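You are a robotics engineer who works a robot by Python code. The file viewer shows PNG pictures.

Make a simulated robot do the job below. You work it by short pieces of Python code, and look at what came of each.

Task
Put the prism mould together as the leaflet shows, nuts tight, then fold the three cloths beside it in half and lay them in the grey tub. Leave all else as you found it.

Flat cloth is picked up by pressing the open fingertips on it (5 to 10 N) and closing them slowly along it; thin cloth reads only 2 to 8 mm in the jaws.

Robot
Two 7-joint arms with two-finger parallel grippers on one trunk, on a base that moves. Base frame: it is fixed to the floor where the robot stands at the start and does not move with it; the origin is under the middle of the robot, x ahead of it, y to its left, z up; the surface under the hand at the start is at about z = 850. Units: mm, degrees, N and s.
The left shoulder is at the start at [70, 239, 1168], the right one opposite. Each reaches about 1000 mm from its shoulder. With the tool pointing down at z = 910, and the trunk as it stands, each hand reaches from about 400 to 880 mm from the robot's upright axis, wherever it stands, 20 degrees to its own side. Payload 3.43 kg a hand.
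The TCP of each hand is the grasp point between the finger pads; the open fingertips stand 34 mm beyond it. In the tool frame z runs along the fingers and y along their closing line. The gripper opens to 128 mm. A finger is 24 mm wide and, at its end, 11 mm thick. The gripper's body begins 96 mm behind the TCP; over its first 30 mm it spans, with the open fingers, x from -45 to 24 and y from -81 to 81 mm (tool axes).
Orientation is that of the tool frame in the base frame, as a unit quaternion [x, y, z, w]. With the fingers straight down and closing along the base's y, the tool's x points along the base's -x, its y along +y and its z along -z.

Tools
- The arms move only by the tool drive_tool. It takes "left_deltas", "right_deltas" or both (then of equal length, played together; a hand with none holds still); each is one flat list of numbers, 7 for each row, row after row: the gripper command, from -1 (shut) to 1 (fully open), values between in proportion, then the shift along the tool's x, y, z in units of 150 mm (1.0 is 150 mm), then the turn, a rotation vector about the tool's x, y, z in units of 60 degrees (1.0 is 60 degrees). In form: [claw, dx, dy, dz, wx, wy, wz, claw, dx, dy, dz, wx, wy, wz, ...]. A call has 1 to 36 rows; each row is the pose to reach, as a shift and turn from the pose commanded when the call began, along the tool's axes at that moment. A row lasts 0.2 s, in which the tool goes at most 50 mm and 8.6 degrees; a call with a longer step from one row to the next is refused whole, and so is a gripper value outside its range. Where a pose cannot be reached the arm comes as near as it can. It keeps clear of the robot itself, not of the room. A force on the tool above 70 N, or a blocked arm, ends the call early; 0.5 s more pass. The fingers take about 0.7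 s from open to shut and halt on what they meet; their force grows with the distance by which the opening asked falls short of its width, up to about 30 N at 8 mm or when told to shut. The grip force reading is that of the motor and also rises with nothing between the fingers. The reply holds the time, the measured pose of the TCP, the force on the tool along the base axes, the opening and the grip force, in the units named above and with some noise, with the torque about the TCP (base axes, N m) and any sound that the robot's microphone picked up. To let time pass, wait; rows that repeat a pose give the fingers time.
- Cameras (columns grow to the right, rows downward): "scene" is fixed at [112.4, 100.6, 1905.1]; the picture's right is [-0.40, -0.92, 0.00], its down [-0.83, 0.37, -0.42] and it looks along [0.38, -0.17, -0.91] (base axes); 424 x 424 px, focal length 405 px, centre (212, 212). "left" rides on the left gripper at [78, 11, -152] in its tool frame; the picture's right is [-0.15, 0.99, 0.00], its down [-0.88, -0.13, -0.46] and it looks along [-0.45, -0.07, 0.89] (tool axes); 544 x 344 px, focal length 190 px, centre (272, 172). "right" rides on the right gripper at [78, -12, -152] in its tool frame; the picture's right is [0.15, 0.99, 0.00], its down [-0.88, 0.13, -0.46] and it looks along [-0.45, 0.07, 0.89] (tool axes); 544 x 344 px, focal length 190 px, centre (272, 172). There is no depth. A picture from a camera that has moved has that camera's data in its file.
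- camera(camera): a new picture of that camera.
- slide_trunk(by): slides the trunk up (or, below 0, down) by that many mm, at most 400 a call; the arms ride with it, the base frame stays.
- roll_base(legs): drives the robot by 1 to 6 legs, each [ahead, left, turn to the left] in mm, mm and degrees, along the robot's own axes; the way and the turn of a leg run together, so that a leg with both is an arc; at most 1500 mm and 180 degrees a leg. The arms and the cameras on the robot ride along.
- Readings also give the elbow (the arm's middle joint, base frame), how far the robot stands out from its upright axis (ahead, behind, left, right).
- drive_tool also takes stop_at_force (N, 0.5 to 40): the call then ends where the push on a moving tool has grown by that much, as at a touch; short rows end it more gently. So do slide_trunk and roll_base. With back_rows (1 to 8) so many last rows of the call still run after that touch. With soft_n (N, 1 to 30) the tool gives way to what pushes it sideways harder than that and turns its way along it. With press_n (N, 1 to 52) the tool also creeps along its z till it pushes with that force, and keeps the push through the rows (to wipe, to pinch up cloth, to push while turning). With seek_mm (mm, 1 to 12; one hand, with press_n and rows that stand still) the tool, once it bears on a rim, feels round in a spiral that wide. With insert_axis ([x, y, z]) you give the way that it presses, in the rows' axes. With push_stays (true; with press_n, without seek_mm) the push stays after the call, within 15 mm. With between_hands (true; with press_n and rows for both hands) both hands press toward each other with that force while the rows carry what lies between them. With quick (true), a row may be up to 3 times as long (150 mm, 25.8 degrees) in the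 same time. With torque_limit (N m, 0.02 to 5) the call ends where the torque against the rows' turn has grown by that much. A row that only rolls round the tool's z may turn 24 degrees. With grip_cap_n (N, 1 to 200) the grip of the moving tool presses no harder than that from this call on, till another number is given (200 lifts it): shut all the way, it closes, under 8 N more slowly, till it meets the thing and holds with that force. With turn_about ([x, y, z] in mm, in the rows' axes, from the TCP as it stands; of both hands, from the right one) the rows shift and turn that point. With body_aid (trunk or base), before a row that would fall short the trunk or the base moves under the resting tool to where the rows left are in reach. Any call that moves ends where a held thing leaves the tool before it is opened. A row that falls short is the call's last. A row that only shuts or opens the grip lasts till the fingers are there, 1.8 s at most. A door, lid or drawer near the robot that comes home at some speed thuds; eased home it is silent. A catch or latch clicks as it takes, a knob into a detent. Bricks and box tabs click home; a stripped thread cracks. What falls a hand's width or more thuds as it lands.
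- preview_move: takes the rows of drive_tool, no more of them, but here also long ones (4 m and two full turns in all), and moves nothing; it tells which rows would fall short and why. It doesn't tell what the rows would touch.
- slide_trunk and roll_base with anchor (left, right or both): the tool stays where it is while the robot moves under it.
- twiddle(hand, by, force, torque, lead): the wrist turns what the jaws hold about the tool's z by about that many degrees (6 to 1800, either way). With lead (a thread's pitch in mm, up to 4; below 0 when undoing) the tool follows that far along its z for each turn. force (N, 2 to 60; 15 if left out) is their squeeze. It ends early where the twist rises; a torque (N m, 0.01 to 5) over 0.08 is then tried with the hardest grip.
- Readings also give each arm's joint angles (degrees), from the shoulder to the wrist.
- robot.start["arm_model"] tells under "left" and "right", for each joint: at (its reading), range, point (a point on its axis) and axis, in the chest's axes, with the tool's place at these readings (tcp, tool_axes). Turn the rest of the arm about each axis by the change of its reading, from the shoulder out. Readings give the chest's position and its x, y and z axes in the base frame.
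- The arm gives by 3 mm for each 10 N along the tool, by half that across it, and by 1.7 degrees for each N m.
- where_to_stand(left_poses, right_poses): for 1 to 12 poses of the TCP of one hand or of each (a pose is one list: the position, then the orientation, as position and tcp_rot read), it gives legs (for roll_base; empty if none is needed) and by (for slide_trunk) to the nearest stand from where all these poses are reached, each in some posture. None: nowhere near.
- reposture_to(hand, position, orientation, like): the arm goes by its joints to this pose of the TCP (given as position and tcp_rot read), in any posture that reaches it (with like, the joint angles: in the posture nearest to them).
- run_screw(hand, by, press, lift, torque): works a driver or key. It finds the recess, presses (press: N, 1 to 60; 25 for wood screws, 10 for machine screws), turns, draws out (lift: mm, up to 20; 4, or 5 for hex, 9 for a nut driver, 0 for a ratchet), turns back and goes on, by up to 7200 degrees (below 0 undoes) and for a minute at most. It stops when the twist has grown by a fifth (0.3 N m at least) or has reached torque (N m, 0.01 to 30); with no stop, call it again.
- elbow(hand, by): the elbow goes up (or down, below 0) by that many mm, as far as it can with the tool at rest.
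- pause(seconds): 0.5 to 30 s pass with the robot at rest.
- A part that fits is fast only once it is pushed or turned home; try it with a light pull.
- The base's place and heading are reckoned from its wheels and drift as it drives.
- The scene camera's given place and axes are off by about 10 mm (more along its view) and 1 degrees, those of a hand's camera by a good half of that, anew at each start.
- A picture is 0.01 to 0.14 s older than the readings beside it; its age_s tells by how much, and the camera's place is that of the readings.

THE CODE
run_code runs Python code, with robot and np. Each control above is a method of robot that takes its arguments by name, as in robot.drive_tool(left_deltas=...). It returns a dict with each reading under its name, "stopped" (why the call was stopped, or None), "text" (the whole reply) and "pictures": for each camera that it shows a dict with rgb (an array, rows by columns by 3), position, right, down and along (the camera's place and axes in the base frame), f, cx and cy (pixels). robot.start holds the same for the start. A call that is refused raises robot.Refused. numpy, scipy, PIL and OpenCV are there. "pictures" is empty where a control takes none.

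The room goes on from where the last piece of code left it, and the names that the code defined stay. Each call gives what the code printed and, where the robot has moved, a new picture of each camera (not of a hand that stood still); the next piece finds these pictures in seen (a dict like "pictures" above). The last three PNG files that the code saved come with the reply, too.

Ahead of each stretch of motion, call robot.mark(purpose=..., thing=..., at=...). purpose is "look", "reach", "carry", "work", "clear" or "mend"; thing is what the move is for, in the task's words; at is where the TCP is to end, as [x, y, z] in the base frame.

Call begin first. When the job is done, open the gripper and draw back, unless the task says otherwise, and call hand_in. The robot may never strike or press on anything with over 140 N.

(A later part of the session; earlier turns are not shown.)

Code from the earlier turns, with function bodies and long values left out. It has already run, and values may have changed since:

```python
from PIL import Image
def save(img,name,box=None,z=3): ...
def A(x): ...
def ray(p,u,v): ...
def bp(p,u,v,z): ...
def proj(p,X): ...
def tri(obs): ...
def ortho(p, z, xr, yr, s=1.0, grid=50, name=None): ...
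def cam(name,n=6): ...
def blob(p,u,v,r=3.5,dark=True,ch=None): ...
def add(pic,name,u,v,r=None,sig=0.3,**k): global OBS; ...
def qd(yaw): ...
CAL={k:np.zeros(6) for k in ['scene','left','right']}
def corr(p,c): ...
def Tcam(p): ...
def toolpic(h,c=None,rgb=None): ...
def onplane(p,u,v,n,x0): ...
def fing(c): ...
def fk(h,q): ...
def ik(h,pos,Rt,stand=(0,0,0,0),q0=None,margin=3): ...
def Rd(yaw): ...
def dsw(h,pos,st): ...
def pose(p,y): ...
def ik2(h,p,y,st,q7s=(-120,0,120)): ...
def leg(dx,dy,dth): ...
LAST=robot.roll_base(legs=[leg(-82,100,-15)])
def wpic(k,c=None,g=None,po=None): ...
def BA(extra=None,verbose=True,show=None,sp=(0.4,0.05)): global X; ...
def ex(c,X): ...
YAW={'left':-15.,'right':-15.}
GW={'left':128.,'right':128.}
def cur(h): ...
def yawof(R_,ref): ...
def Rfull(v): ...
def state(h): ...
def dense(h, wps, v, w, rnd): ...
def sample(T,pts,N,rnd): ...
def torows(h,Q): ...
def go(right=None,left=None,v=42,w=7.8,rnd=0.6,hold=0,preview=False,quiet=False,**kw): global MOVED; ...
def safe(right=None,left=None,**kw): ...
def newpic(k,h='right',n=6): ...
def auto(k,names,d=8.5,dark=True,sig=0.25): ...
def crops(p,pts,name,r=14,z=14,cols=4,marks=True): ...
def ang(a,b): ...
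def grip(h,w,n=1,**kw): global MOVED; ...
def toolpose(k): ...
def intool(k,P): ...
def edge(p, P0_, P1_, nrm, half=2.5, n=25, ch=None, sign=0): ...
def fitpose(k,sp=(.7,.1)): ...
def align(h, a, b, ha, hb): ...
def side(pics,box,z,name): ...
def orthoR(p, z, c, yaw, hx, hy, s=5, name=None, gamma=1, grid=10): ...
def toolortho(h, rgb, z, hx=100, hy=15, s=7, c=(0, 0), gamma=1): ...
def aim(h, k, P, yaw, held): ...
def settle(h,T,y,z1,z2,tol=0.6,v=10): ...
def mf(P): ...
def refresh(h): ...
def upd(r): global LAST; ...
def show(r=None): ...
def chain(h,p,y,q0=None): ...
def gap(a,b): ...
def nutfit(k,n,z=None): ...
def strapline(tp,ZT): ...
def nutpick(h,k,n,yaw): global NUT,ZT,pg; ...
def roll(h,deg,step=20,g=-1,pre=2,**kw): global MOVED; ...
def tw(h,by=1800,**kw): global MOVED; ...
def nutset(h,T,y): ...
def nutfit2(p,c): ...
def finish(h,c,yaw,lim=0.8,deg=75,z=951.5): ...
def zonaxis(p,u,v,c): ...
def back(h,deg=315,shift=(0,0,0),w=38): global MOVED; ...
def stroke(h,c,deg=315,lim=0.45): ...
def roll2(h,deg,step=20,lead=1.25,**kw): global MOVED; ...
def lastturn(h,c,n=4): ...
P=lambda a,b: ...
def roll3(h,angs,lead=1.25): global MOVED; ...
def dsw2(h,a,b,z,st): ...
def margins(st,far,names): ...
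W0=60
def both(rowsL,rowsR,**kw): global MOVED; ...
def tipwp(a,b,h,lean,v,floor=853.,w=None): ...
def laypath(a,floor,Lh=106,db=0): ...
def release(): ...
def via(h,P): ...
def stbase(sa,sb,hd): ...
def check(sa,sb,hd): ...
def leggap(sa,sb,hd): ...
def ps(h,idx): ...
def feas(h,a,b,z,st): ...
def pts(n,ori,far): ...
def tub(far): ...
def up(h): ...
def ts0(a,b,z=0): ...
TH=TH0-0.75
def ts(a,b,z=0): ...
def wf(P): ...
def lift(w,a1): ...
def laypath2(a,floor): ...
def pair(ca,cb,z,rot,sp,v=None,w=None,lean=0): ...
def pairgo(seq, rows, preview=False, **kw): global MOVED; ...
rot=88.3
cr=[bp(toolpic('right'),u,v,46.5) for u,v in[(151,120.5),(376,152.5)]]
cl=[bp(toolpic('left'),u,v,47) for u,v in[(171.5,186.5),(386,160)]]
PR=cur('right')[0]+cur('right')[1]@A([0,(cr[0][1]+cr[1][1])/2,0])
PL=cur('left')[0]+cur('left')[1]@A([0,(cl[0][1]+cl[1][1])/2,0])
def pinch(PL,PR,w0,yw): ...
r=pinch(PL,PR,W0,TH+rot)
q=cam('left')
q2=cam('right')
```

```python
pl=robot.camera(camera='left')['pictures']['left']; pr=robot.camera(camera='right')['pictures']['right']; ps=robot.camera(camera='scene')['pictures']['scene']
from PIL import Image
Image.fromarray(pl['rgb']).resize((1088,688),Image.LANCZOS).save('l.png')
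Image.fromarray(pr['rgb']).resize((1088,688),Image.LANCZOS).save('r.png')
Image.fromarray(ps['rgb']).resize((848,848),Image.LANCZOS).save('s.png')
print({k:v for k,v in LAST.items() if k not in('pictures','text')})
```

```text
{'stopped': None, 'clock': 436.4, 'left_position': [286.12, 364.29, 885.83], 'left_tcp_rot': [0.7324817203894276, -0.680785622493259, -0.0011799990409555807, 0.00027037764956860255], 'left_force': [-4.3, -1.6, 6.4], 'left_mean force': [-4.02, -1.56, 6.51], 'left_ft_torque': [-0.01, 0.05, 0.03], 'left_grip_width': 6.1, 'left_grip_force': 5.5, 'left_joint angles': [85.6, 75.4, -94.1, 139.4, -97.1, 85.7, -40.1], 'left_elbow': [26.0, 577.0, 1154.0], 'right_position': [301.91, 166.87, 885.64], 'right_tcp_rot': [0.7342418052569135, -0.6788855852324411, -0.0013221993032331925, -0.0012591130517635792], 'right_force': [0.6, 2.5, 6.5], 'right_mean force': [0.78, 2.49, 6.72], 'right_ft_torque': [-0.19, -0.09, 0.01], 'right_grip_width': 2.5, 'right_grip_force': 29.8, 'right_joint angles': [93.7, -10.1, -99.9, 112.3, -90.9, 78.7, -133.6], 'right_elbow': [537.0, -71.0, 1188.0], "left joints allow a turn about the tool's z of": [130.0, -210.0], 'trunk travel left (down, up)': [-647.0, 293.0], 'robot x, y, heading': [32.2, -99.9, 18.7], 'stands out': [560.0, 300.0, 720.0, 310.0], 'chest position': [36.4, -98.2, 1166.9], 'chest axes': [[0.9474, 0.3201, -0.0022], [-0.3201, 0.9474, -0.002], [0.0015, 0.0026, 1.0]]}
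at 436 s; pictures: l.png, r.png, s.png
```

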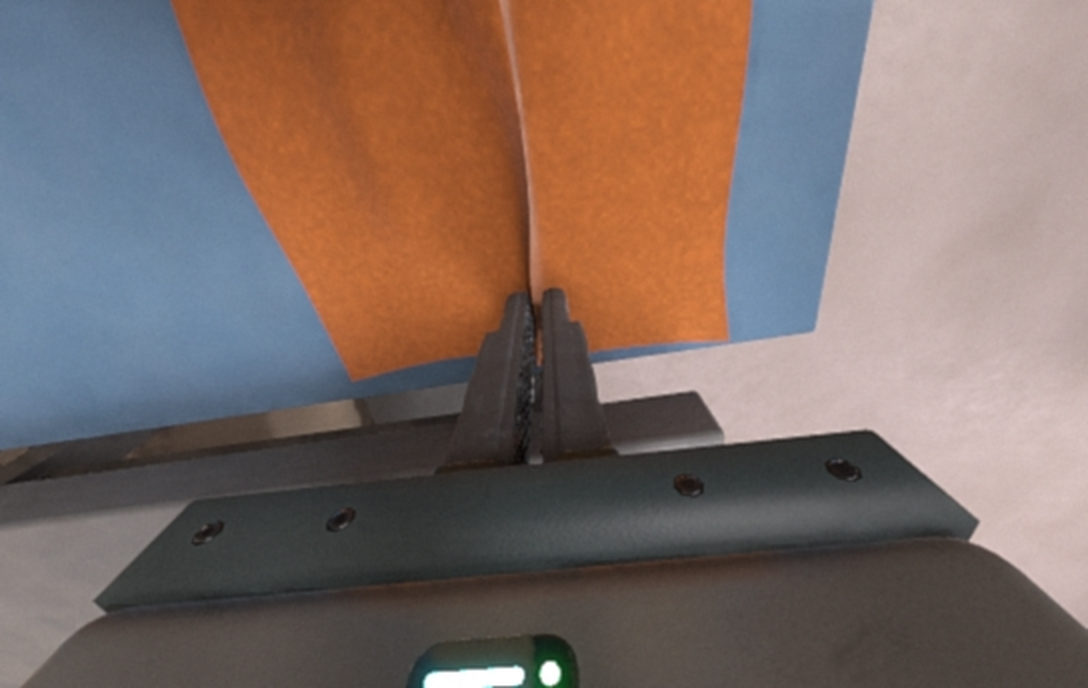

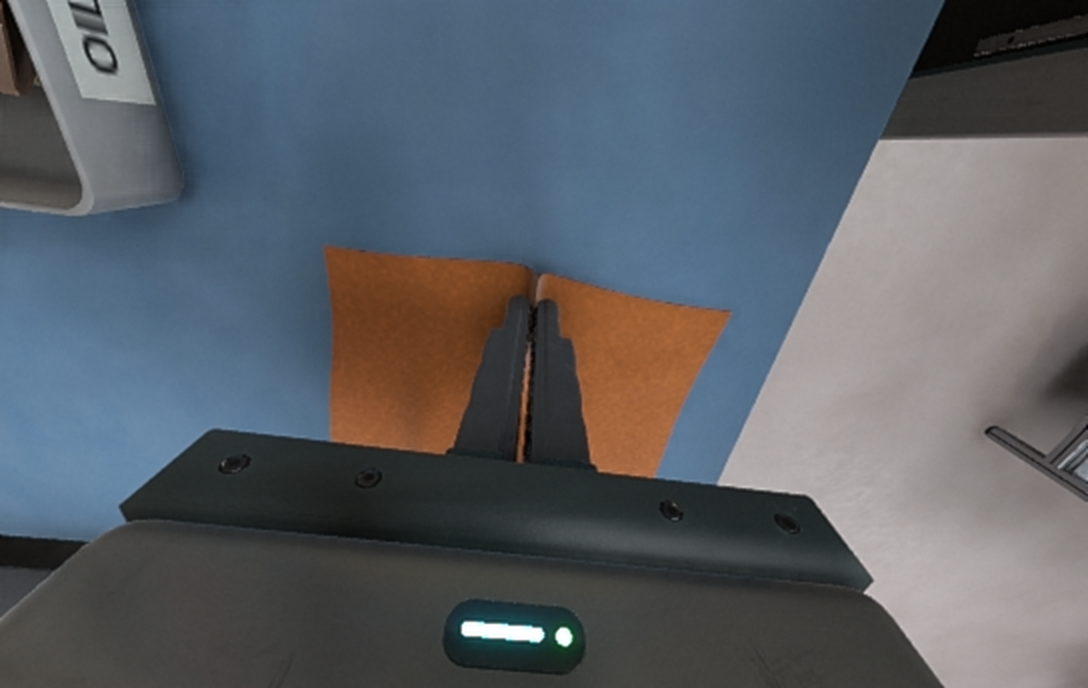

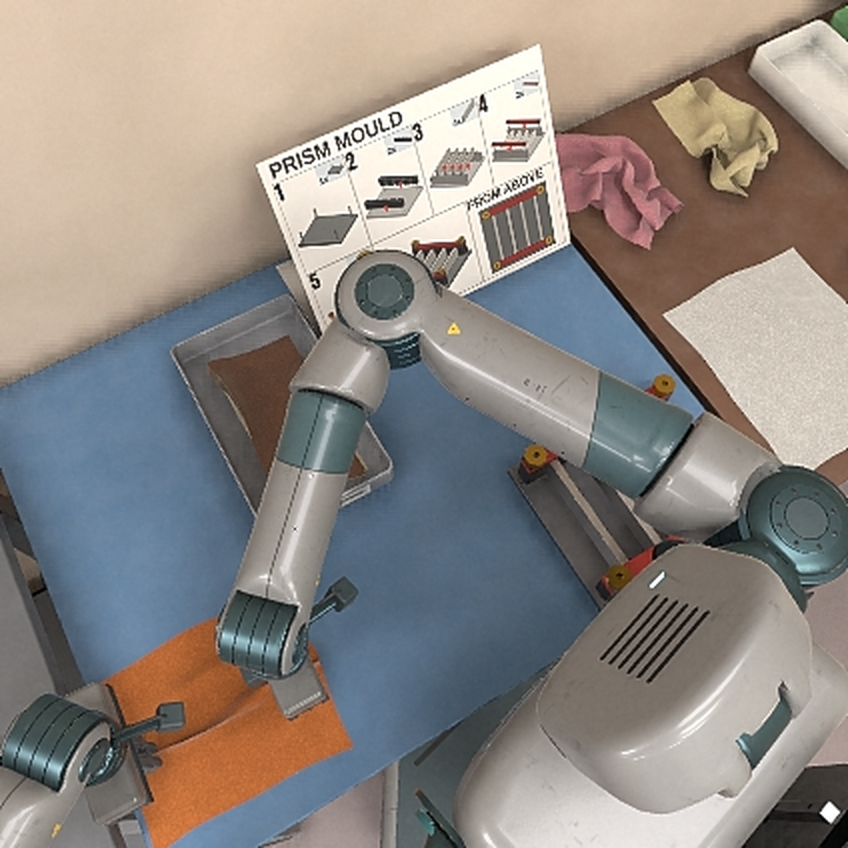

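```python
robot.mark(purpose='mend',thing='orange cloth',at=[286.1,364.3,885.8])
rows=[10/64-1,0,0,0,0,0,0]+[-1,0,0,0,0,0,0]*3
r=robot.drive_tool(left_deltas=rows); upd(r); MOVED=['left','right']; show()
```

```text
left pos [286.83, 363.75, 886.61] yaw 94.24 tilt 0.12 0.13 F [-0.2, -0.1, -0.1] T [0.0, 0.02, -0.01] w 2.7 7.6 q [85.7, 75.3, -93.9, 139.5, -97.1, 85.9, -39.8]
right pos [301.98, 166.9, 885.67] yaw 94.49 tilt 0.15 0.06 F [0.2, 2.0, 7.0] T [-0.23, -0.07, 0.01] w 2.5 30.4 q [93.7, -10.1, -99.9, 112.4, -90.9, 78.7, -133.5]
{'stopped': None, 'clock': 444.6, 'chest position': [37.1, -97.6, 1166.9]}
at 445 s; pictures: scene, left
```

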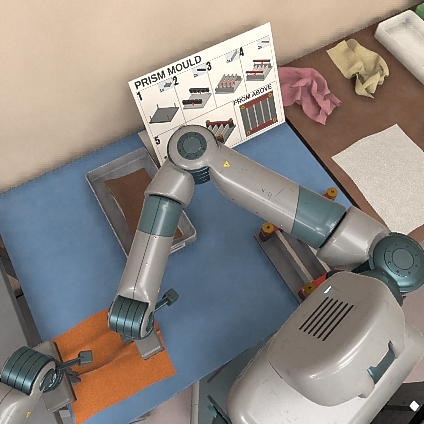

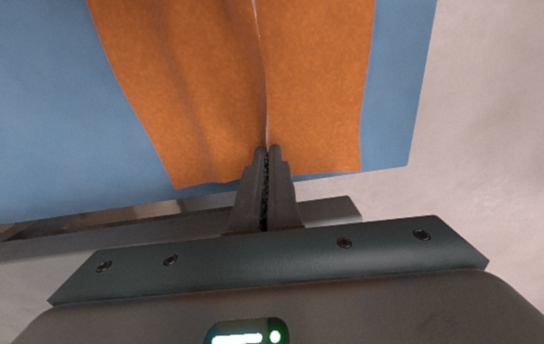

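```python
r=robot.camera(camera='left'); print(r['text'][:1500])
p=cam('left'); save(p['rgb'],'l.png',(170,90,370,250),5)
```

```text
taken
at 445 s; pictures: l.png
```

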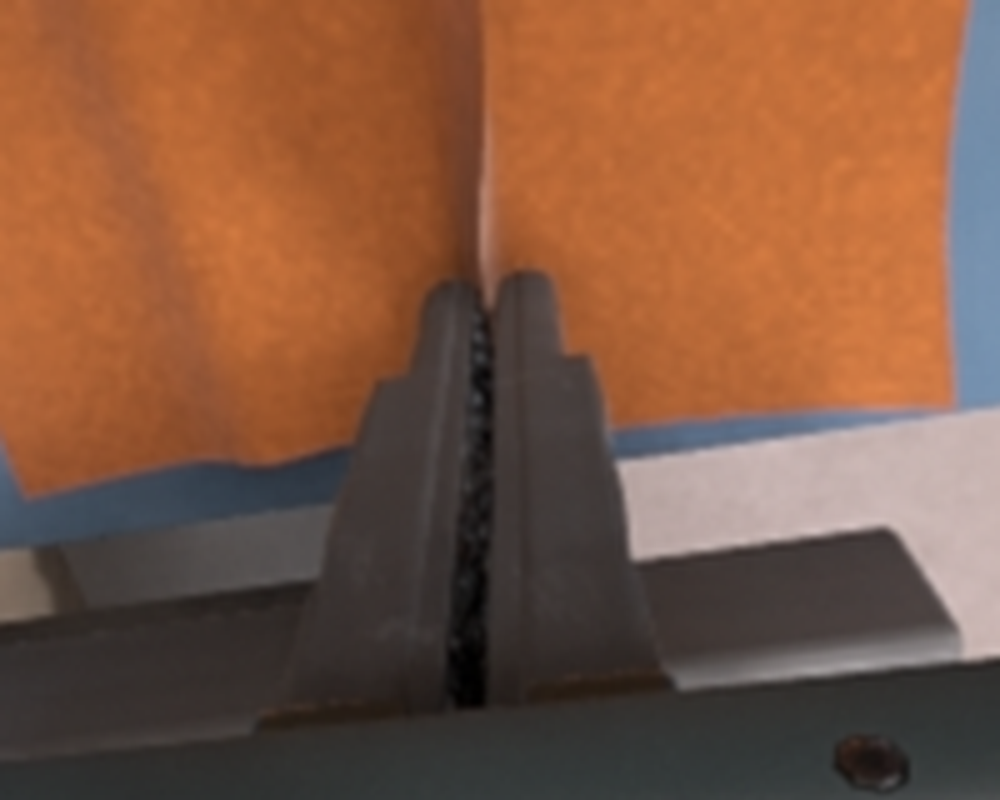

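```python
r=robot.pause(seconds=0.5); upd(r); MOVED=['left','right']; show(); print(r['text'][:1200])
```

```text
left pos [286.84, 363.75, 886.61] yaw 94.23 tilt 0.13 0.13 F [-0.3, -0.1, 0.0] T [0.01, 0.0, 0.0] w 2.7 8.1 q [85.7, 75.2, -93.9, 139.5, -97.1, 85.9, -39.8]
right pos [301.99, 166.9, 885.67] yaw 94.49 tilt 0.15 0.06 F [0.4, 1.9, 7.0] T [-0.21, -0.06, 0.01] w 2.5 29.7 q [93.7, -10.1, -99.9, 112.4, -90.9, 78.7, -133.5]
{'stopped': None, 'clock': 445.1, 'chest position': [37.0, -97.6, 1166.9]}
clock: 445.1
left_position: [285.1, 363.2, 886.4]
left_tcp_rot: [0.733, -0.68, -0.002, 0.001]
left_force: [-0.3, -0.1, 0.0]
left_mean force: [-0.26, -0.04, -0.03]
left_ft_torque: [0.01, 0.0, 0.0]
left_grip_width: 2.7
left_grip_force: 8.1
left_joint angles: [85.7, 75.2, -93.9, 139.5, -97.1, 85.9, -39.8]
left_elbow: [27.0, 577.0, 1154.0]
right_position: [303.0, 166.1, 885.6]
right_tcp_rot: [0.734, -0.679, -0.001, 0.0]
right_force: [0.4, 1.9, 7.0]
right_mean force: [0.42, 1.87, 7.16]
right_ft_torque: [-0.21, -0.06, 0.01]
right_grip_width: 2.5
right_grip_force: 29.7
right_joint angles: [93.7, -10.1, -99.9, 112.4, -90.9, 78.7, -133.5]
right_elbow: [537.0, -71.0, 1188.0]
trunk travel left (down, up): [-647.0, 293.0]
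robot x, y, heading: [32.2, -99.9, 18.7]
stands out: [560.0, 300.0, 720.0, 310.0]
chest position: [37.0, -97.6, 1166.9]
chest axes: [[0.9474, 0.3201, -0.003], [-0.3201, 0.9474, -0.0023], [0.0021, 0.0031, 1.0]]
at 445 s; pictures: scene
```

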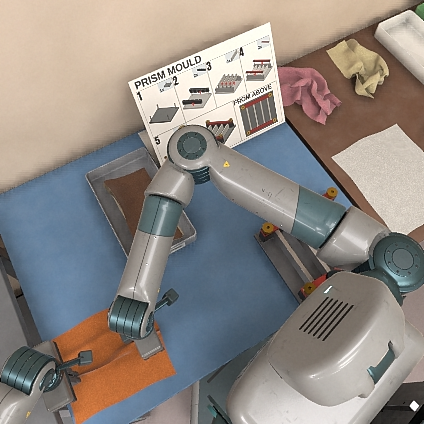

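```python
pL=cur('left')[0]; pR=cur('right')[0]
aL=wf(pL); aR=wf(pR); print(aL,aR)
sp=float(np.hypot(*(A(aL[:2])-A(aR[:2])))); cc=(A(aL[:2])+A(aR[:2]))/2; rt=float(np.degrees(np.arctan2(aL[1]-aR[1],aL[0]-aR[0]))); print(sp,cc,rt)
robot.mark(purpose='work',thing='orange cloth',at=[float(x) for x in ts(cc[0],cc[1],1055)])
Q=pairgo([pair(cc[0],cc[1],900,rt,sp),pair(cc[0],cc[1],1055,rt,sp)],[3,11],grip_cap_n=200)
```

```text
[322.5 333.5 886.6] [317.5 136.1 885.7]
197.46331304827234 [320.  234.8] 88.54904936432835
16 rows; spacing 197.4..197.5; steps 14.0 0.1; every row is in reach
right pos [302.43, 165.88, 1051.38] yaw 94.46 tilt 0.14 0.13 F [0.8, 0.9, -1.3] T [-0.14, 0.17, -0.01] w 2.5 30.2 q [106.6, -8.0, -83.5, 110.0, -73.3, 87.8, -137.1]
left pos [288.38, 364.9, 1051.19] yaw 94.23 tilt 0.11 0.11 F [-0.7, 0.0, -0.6] T [-0.02, -0.12, -0.01] w 2.7 7.9 q [104.8, 73.3, -82.5, 136.1, -71.3, 101.9, -39.4]
{'stopped': None, 'clock': 448.7, 'chest position': [37.2, -97.5, 1166.9]}
at 450 s; pictures: scene, right, left
```

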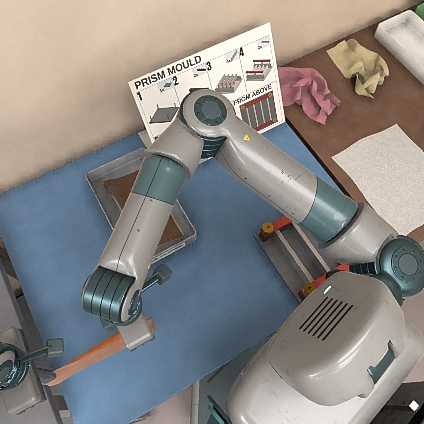

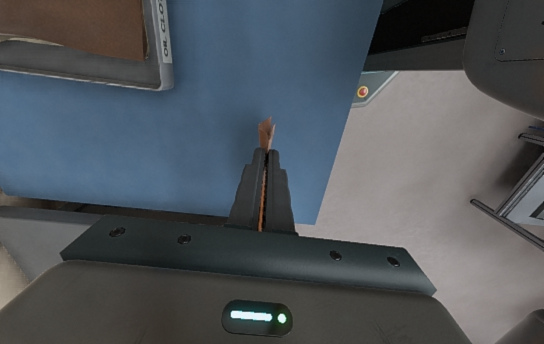

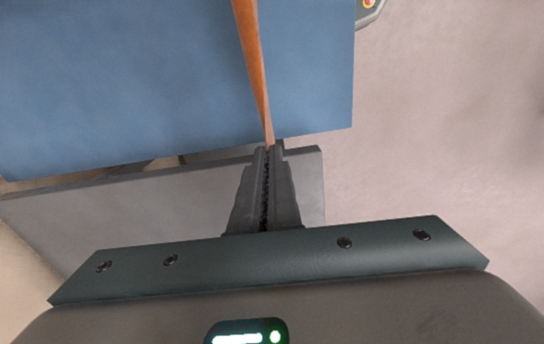

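```python
sp=199.0
seq=[pair(470,110,1060,46,sp),pair(641,-58,1056,0,sp),pair(641,-64,1030,0,sp)]
Q=pairgo(seq,[10,11,3],preview=True)
for h in Q: print(h, np.round([np.r_[wf(q[:3]),q[3]] for q in Q[h][::3]],0))
p=cam('scene'); save(p['rgb'],'s.png',(60,120,230,290),5)
p=cam('right'); save(p['rgb'],'r.png',(0,0,300,200),4)
```

```text
26 rows; spacing 183.3..199.0; steps 28.4 4.2; every row is in reach
left [[ 331.  330. 1052.   93.]
 [ 389.  288. 1054.   81.]
 [ 454.  242. 1056.   69.]
 [ 518.  197. 1059.   56.]
 [ 576.  138. 1059.   44.]
 [ 630.   73. 1058.   31.]
 [ 685.    8. 1057.   19.]
 [ 735.  -52. 1054.    7.]
 [ 740.  -63. 1033.    6.]]
right [[ 320.  132. 1052.   93.]
 [ 343.  106. 1054.   82.]
 [ 368.   77. 1057.   69.]
 [ 393.   48. 1059.   56.]
 [ 426.   21. 1059.   44.]
 [ 465.   -5. 1058.   31.]
 [ 503.  -32. 1057.   19.]
 [ 538.  -56. 1054.    7.]
 [ 542.  -63. 1033.    6.]]
at 450 s; pictures: scene, s.png, r.png
```

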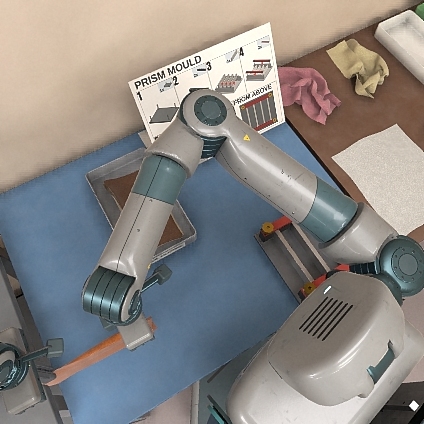

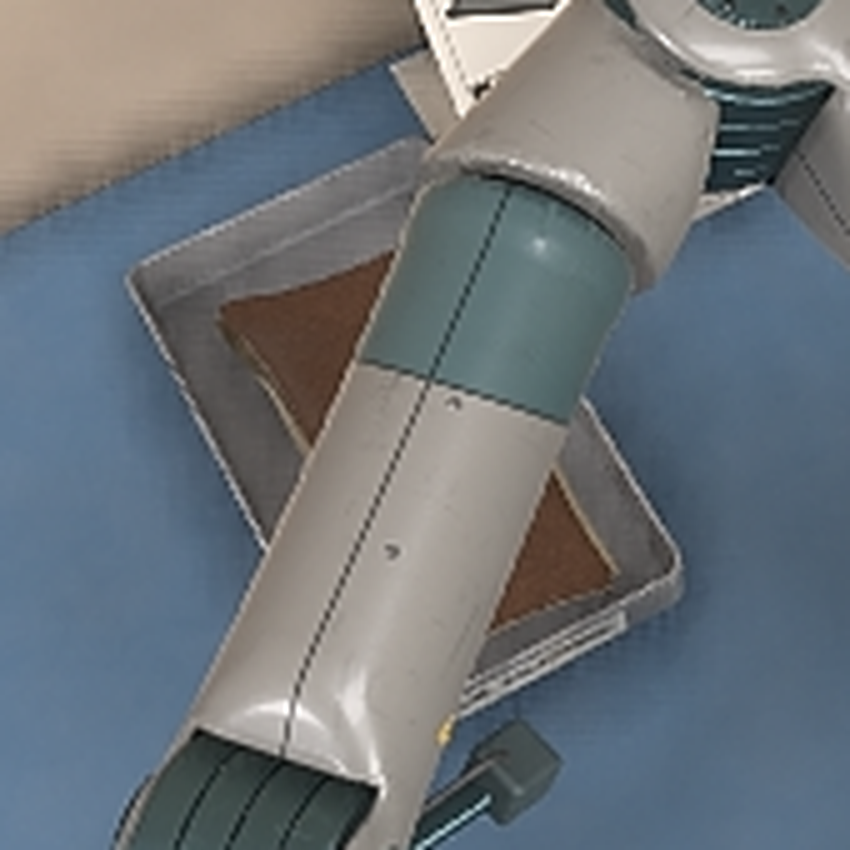

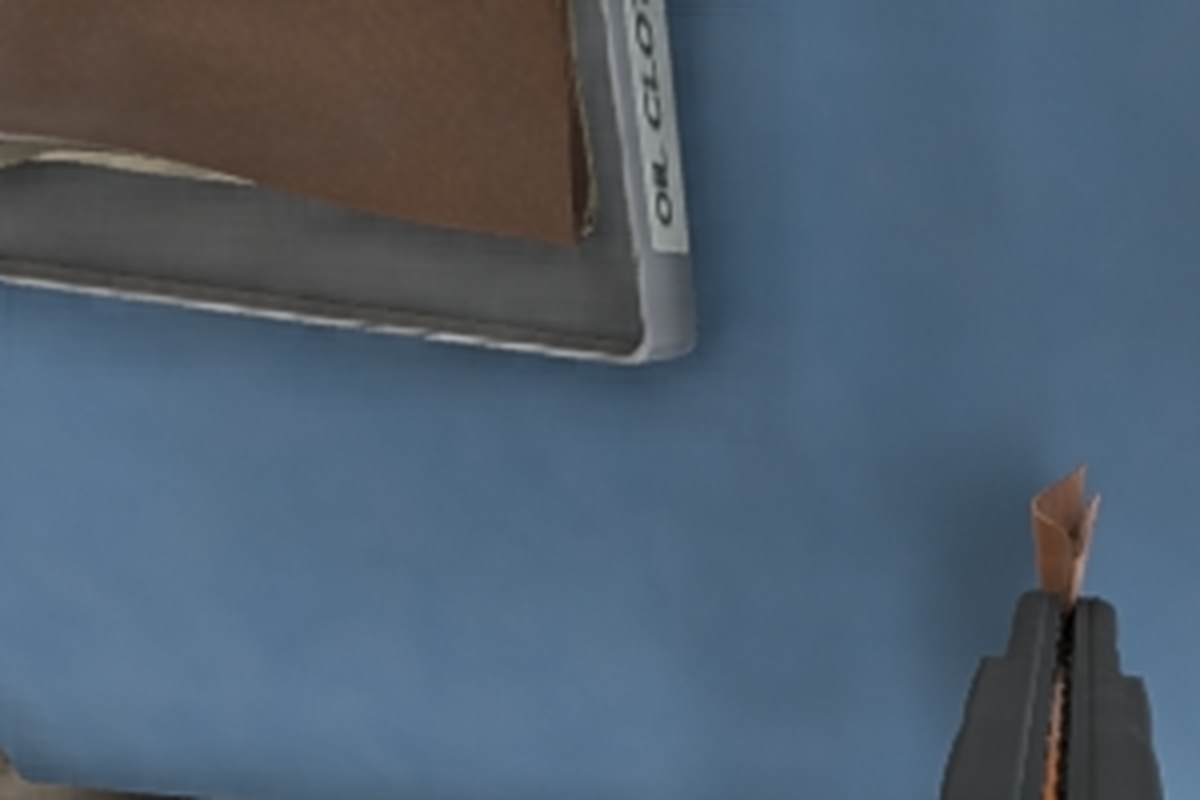

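```python
sp=197.5
us=np.linspace(0,1,9)[1:]
seq=[pair(320+(641-320)*u,234.8+(-60-234.8)*u,1052+10*np.sin(np.pi*u)+4*u,88.5*(1-u),sp) for u in us]+[pair(641,-64,1030,0,sp)]
robot.mark(purpose='carry',thing='orange cloth',at=[float(x) for x in ts(641,-64,1030)])
Q=pairgo(seq,[3.5,2.6,2.5,2.5,2.5,2.5,2.6,3.3,3])
```

```text
28 rows; spacing 196.5..199.1; steps 28.3 4.3; every row is in reach
right pos [546.88, -10.34, 1030.63] yaw 5.59 tilt 0.05 0.03 F [0.1, 0.3, -0.4] T [-0.06, 0.01, 0.05] w 2.5 30.1 q [108.5, 27.6, -96.8, 113.9, -74.6, 85.2, -82.3]
left pos [741.59, 11.35, 1031.77] yaw 6.10 tilt -0.19 -0.07 F [0.0, -0.5, 0.3] T [0.1, 0.04, 0.01] w 2.9 8.5 q [97.5, -9.2, -85.2, 45.7, -87.3, 97.3, -137.1]
{'stopped': None, 'clock': 457.1, 'chest position': [40.3, -100.3, 1166.8]}
at 457 s; pictures: scene, right, left
```

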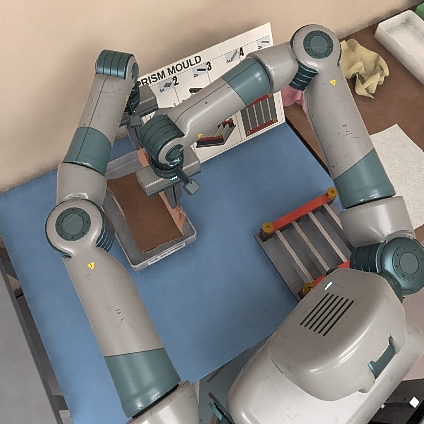

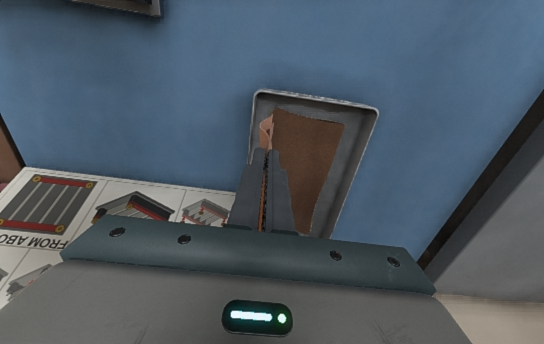

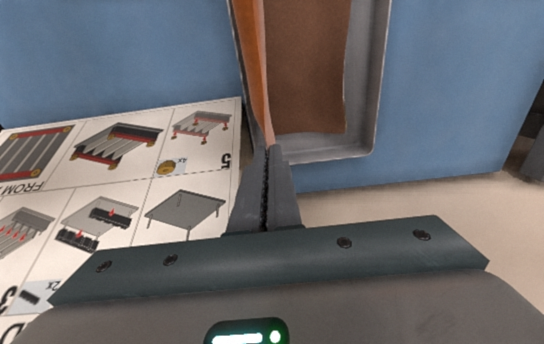

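```python
p=cam('right'); save(p['rgb'],'r.png',(220,70,400,250),5)
p=cam('left'); save(p['rgb'],'l.png',(200,0,420,190),5)
p=cam('scene'); save(p['rgb'],'s.png',(70,120,230,290),5)
```

```text
at 457 s; pictures: r.png, l.png, s.png
```

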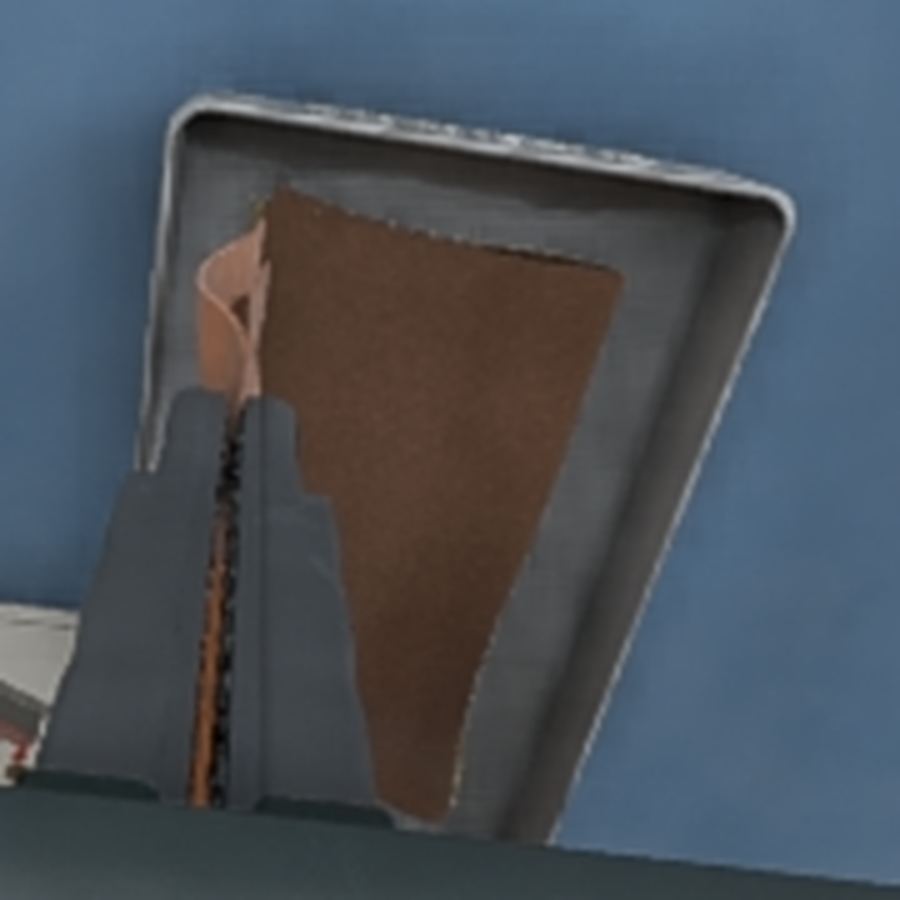

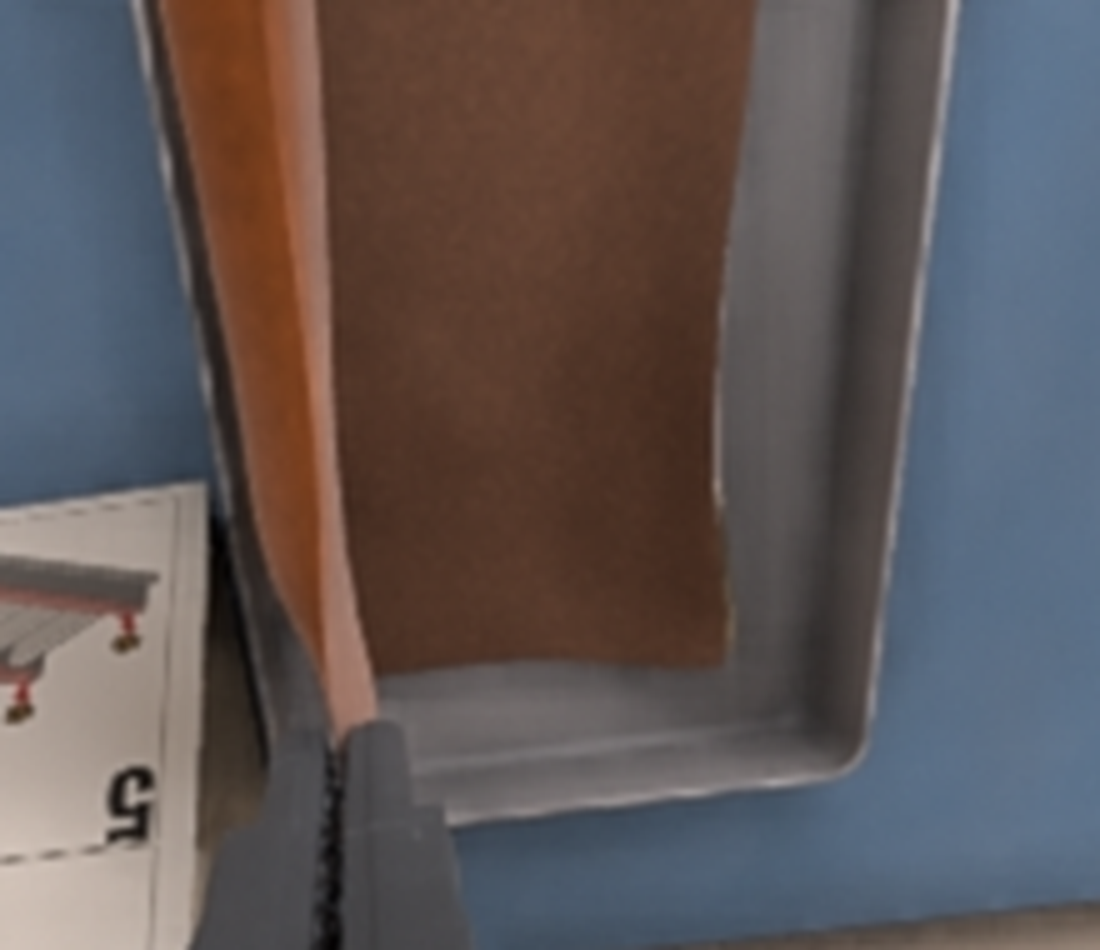

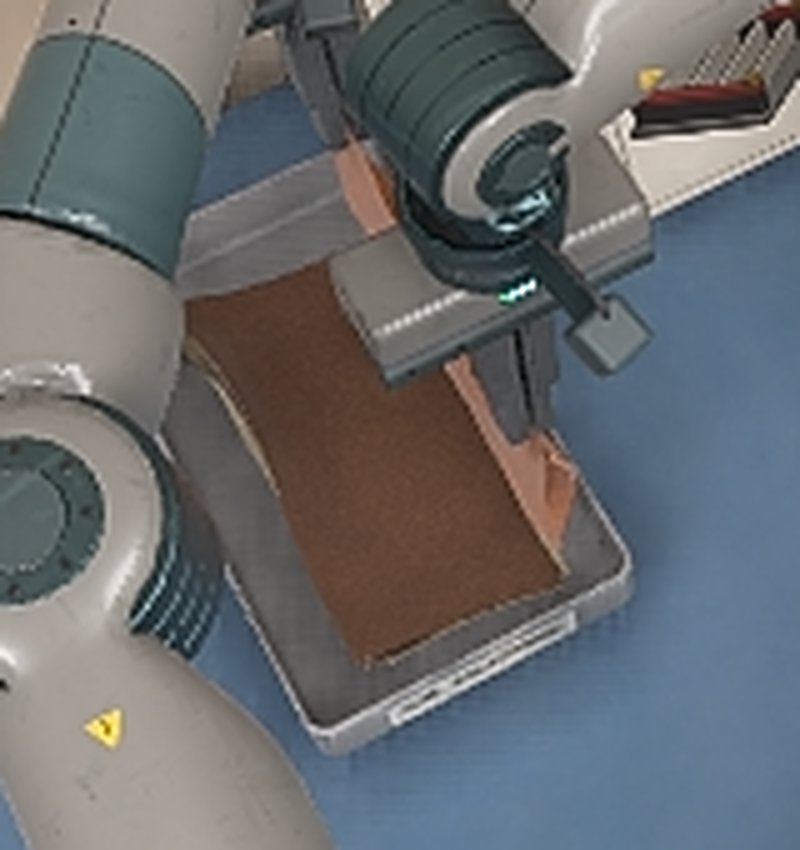

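```python
def laypath3(a,floor):
    return [tipwp(a,b,h,l,v,floor) for b,h,l,v in[(-64,118,0,12),(-47,99,4,11),(-17,72,12,13),(19,39,22,13),(44,15,28,9)]]
R_=laypath3(641-sp/2,861.); L_=laypath3(641+sp/2,861.)
Q=go(right=R_,left=L_,preview=True)
robot.mark(purpose='carry',thing='orange cloth',at=[float(x) for x in (A(R_[-1][0])+A(L_[-1][0]))/2])
r=go(right=R_,left=L_)
```

```text
18 rows: every row is in reach
right pos [534.1, 114.23, 905.66] yaw 5.83 tilt -27.73 -3.01 F [0.7, 0.9, 0.8] T [-0.08, 0.16, -0.1] w 2.3 29.6 q [98.4, -6.0, -109.7, 80.6, -75.4, 99.0, -84.2]
left pos [730.06, 134.32, 907.07] yaw 5.70 tilt -27.69 -2.59 F [-0.2, -1.2, -0.6] T [0.17, -0.06, 0.05] w 2.7 8.0 q [79.7, 14.3, -75.8, 59.5, -80.6, 80.6, -150.5]
{'stopped': None, 'clock': 462.0, 'chest position': [40.0, -98.5, 1167.2]}
at 462 s; pictures: scene, right, left
```

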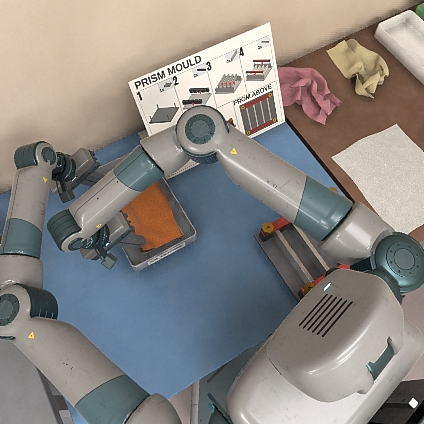

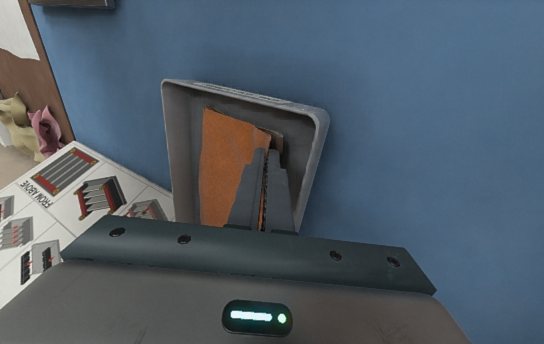

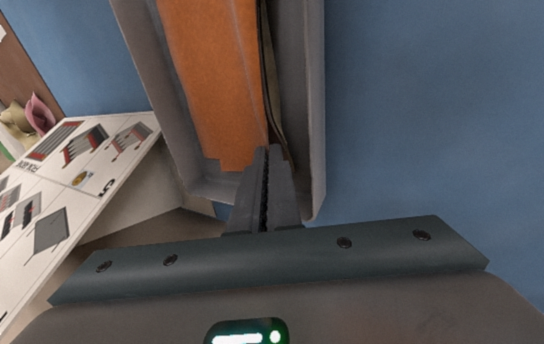

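```python
p=cam('right'); save(p['rgb'],'r.png',(170,70,350,240),5)
p=cam('left'); save(p['rgb'],'l.png',(130,0,350,210),5)
p=cam('scene'); save(p['rgb'],'s.png',(70,130,220,290),5)
```

```text
at 462 s; pictures: r.png, l.png, s.png
```

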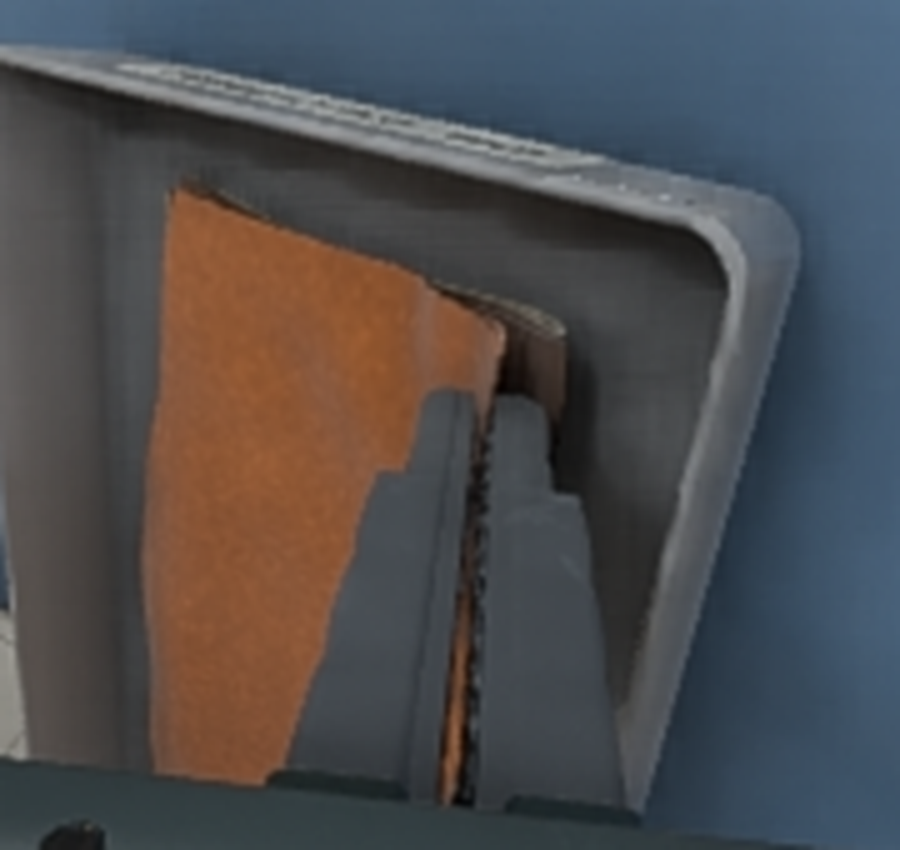

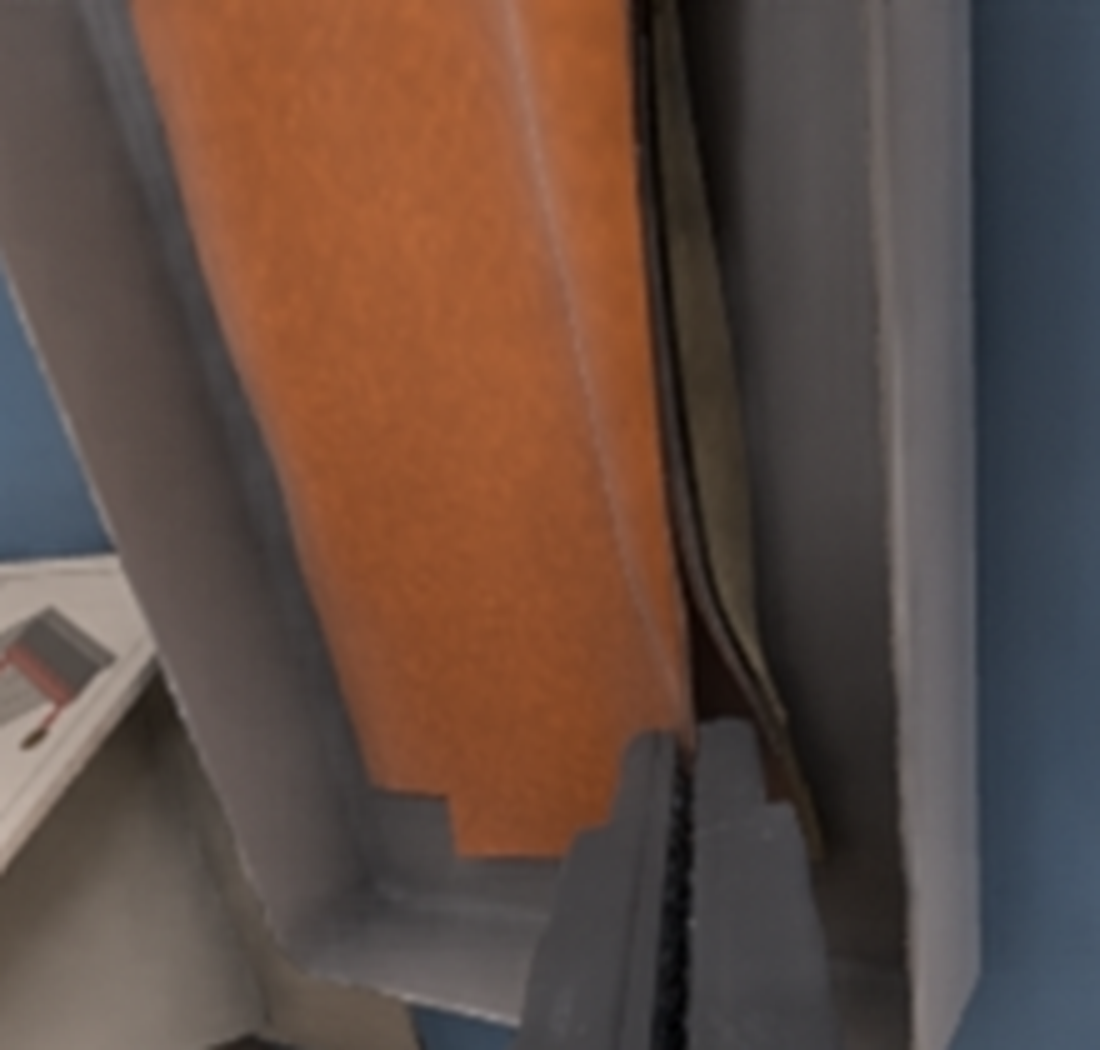

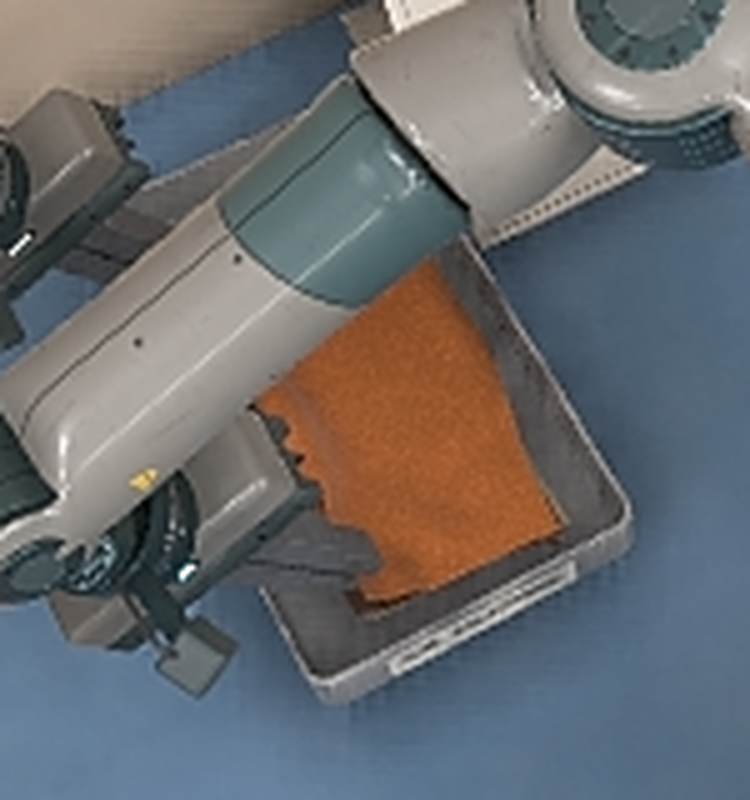

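```python
pl=corr(cam('left',10),CAL['left']); pr=corr(cam('right',10),CAL['right']); ps=cam('scene',10)
c=ts(640,3,0)[:2]
a=orthoR(pl,861,c,TH,170,110,s=3,grid=20); b=orthoR(pr,861,c,TH,170,110,s=3,grid=20)
try:
    pss=corr(ps,CAL['scene'])
except Exception as e:
    print(e); pss=ps
cs=ts0(640,3,0)[:2]
d=orthoR(pss,861,cs,TH,170,110,s=3,grid=20)
Image.fromarray(np.hstack([a,b,d])).save('o.png')
im=pl['rgb'].astype(float); im=np.clip((im-30)*1.6,0,255).astype(np.uint8); save(im,'l.png',(170,90,310,200),8)
```

```text
at 462 s; pictures: o.png, l.png
```

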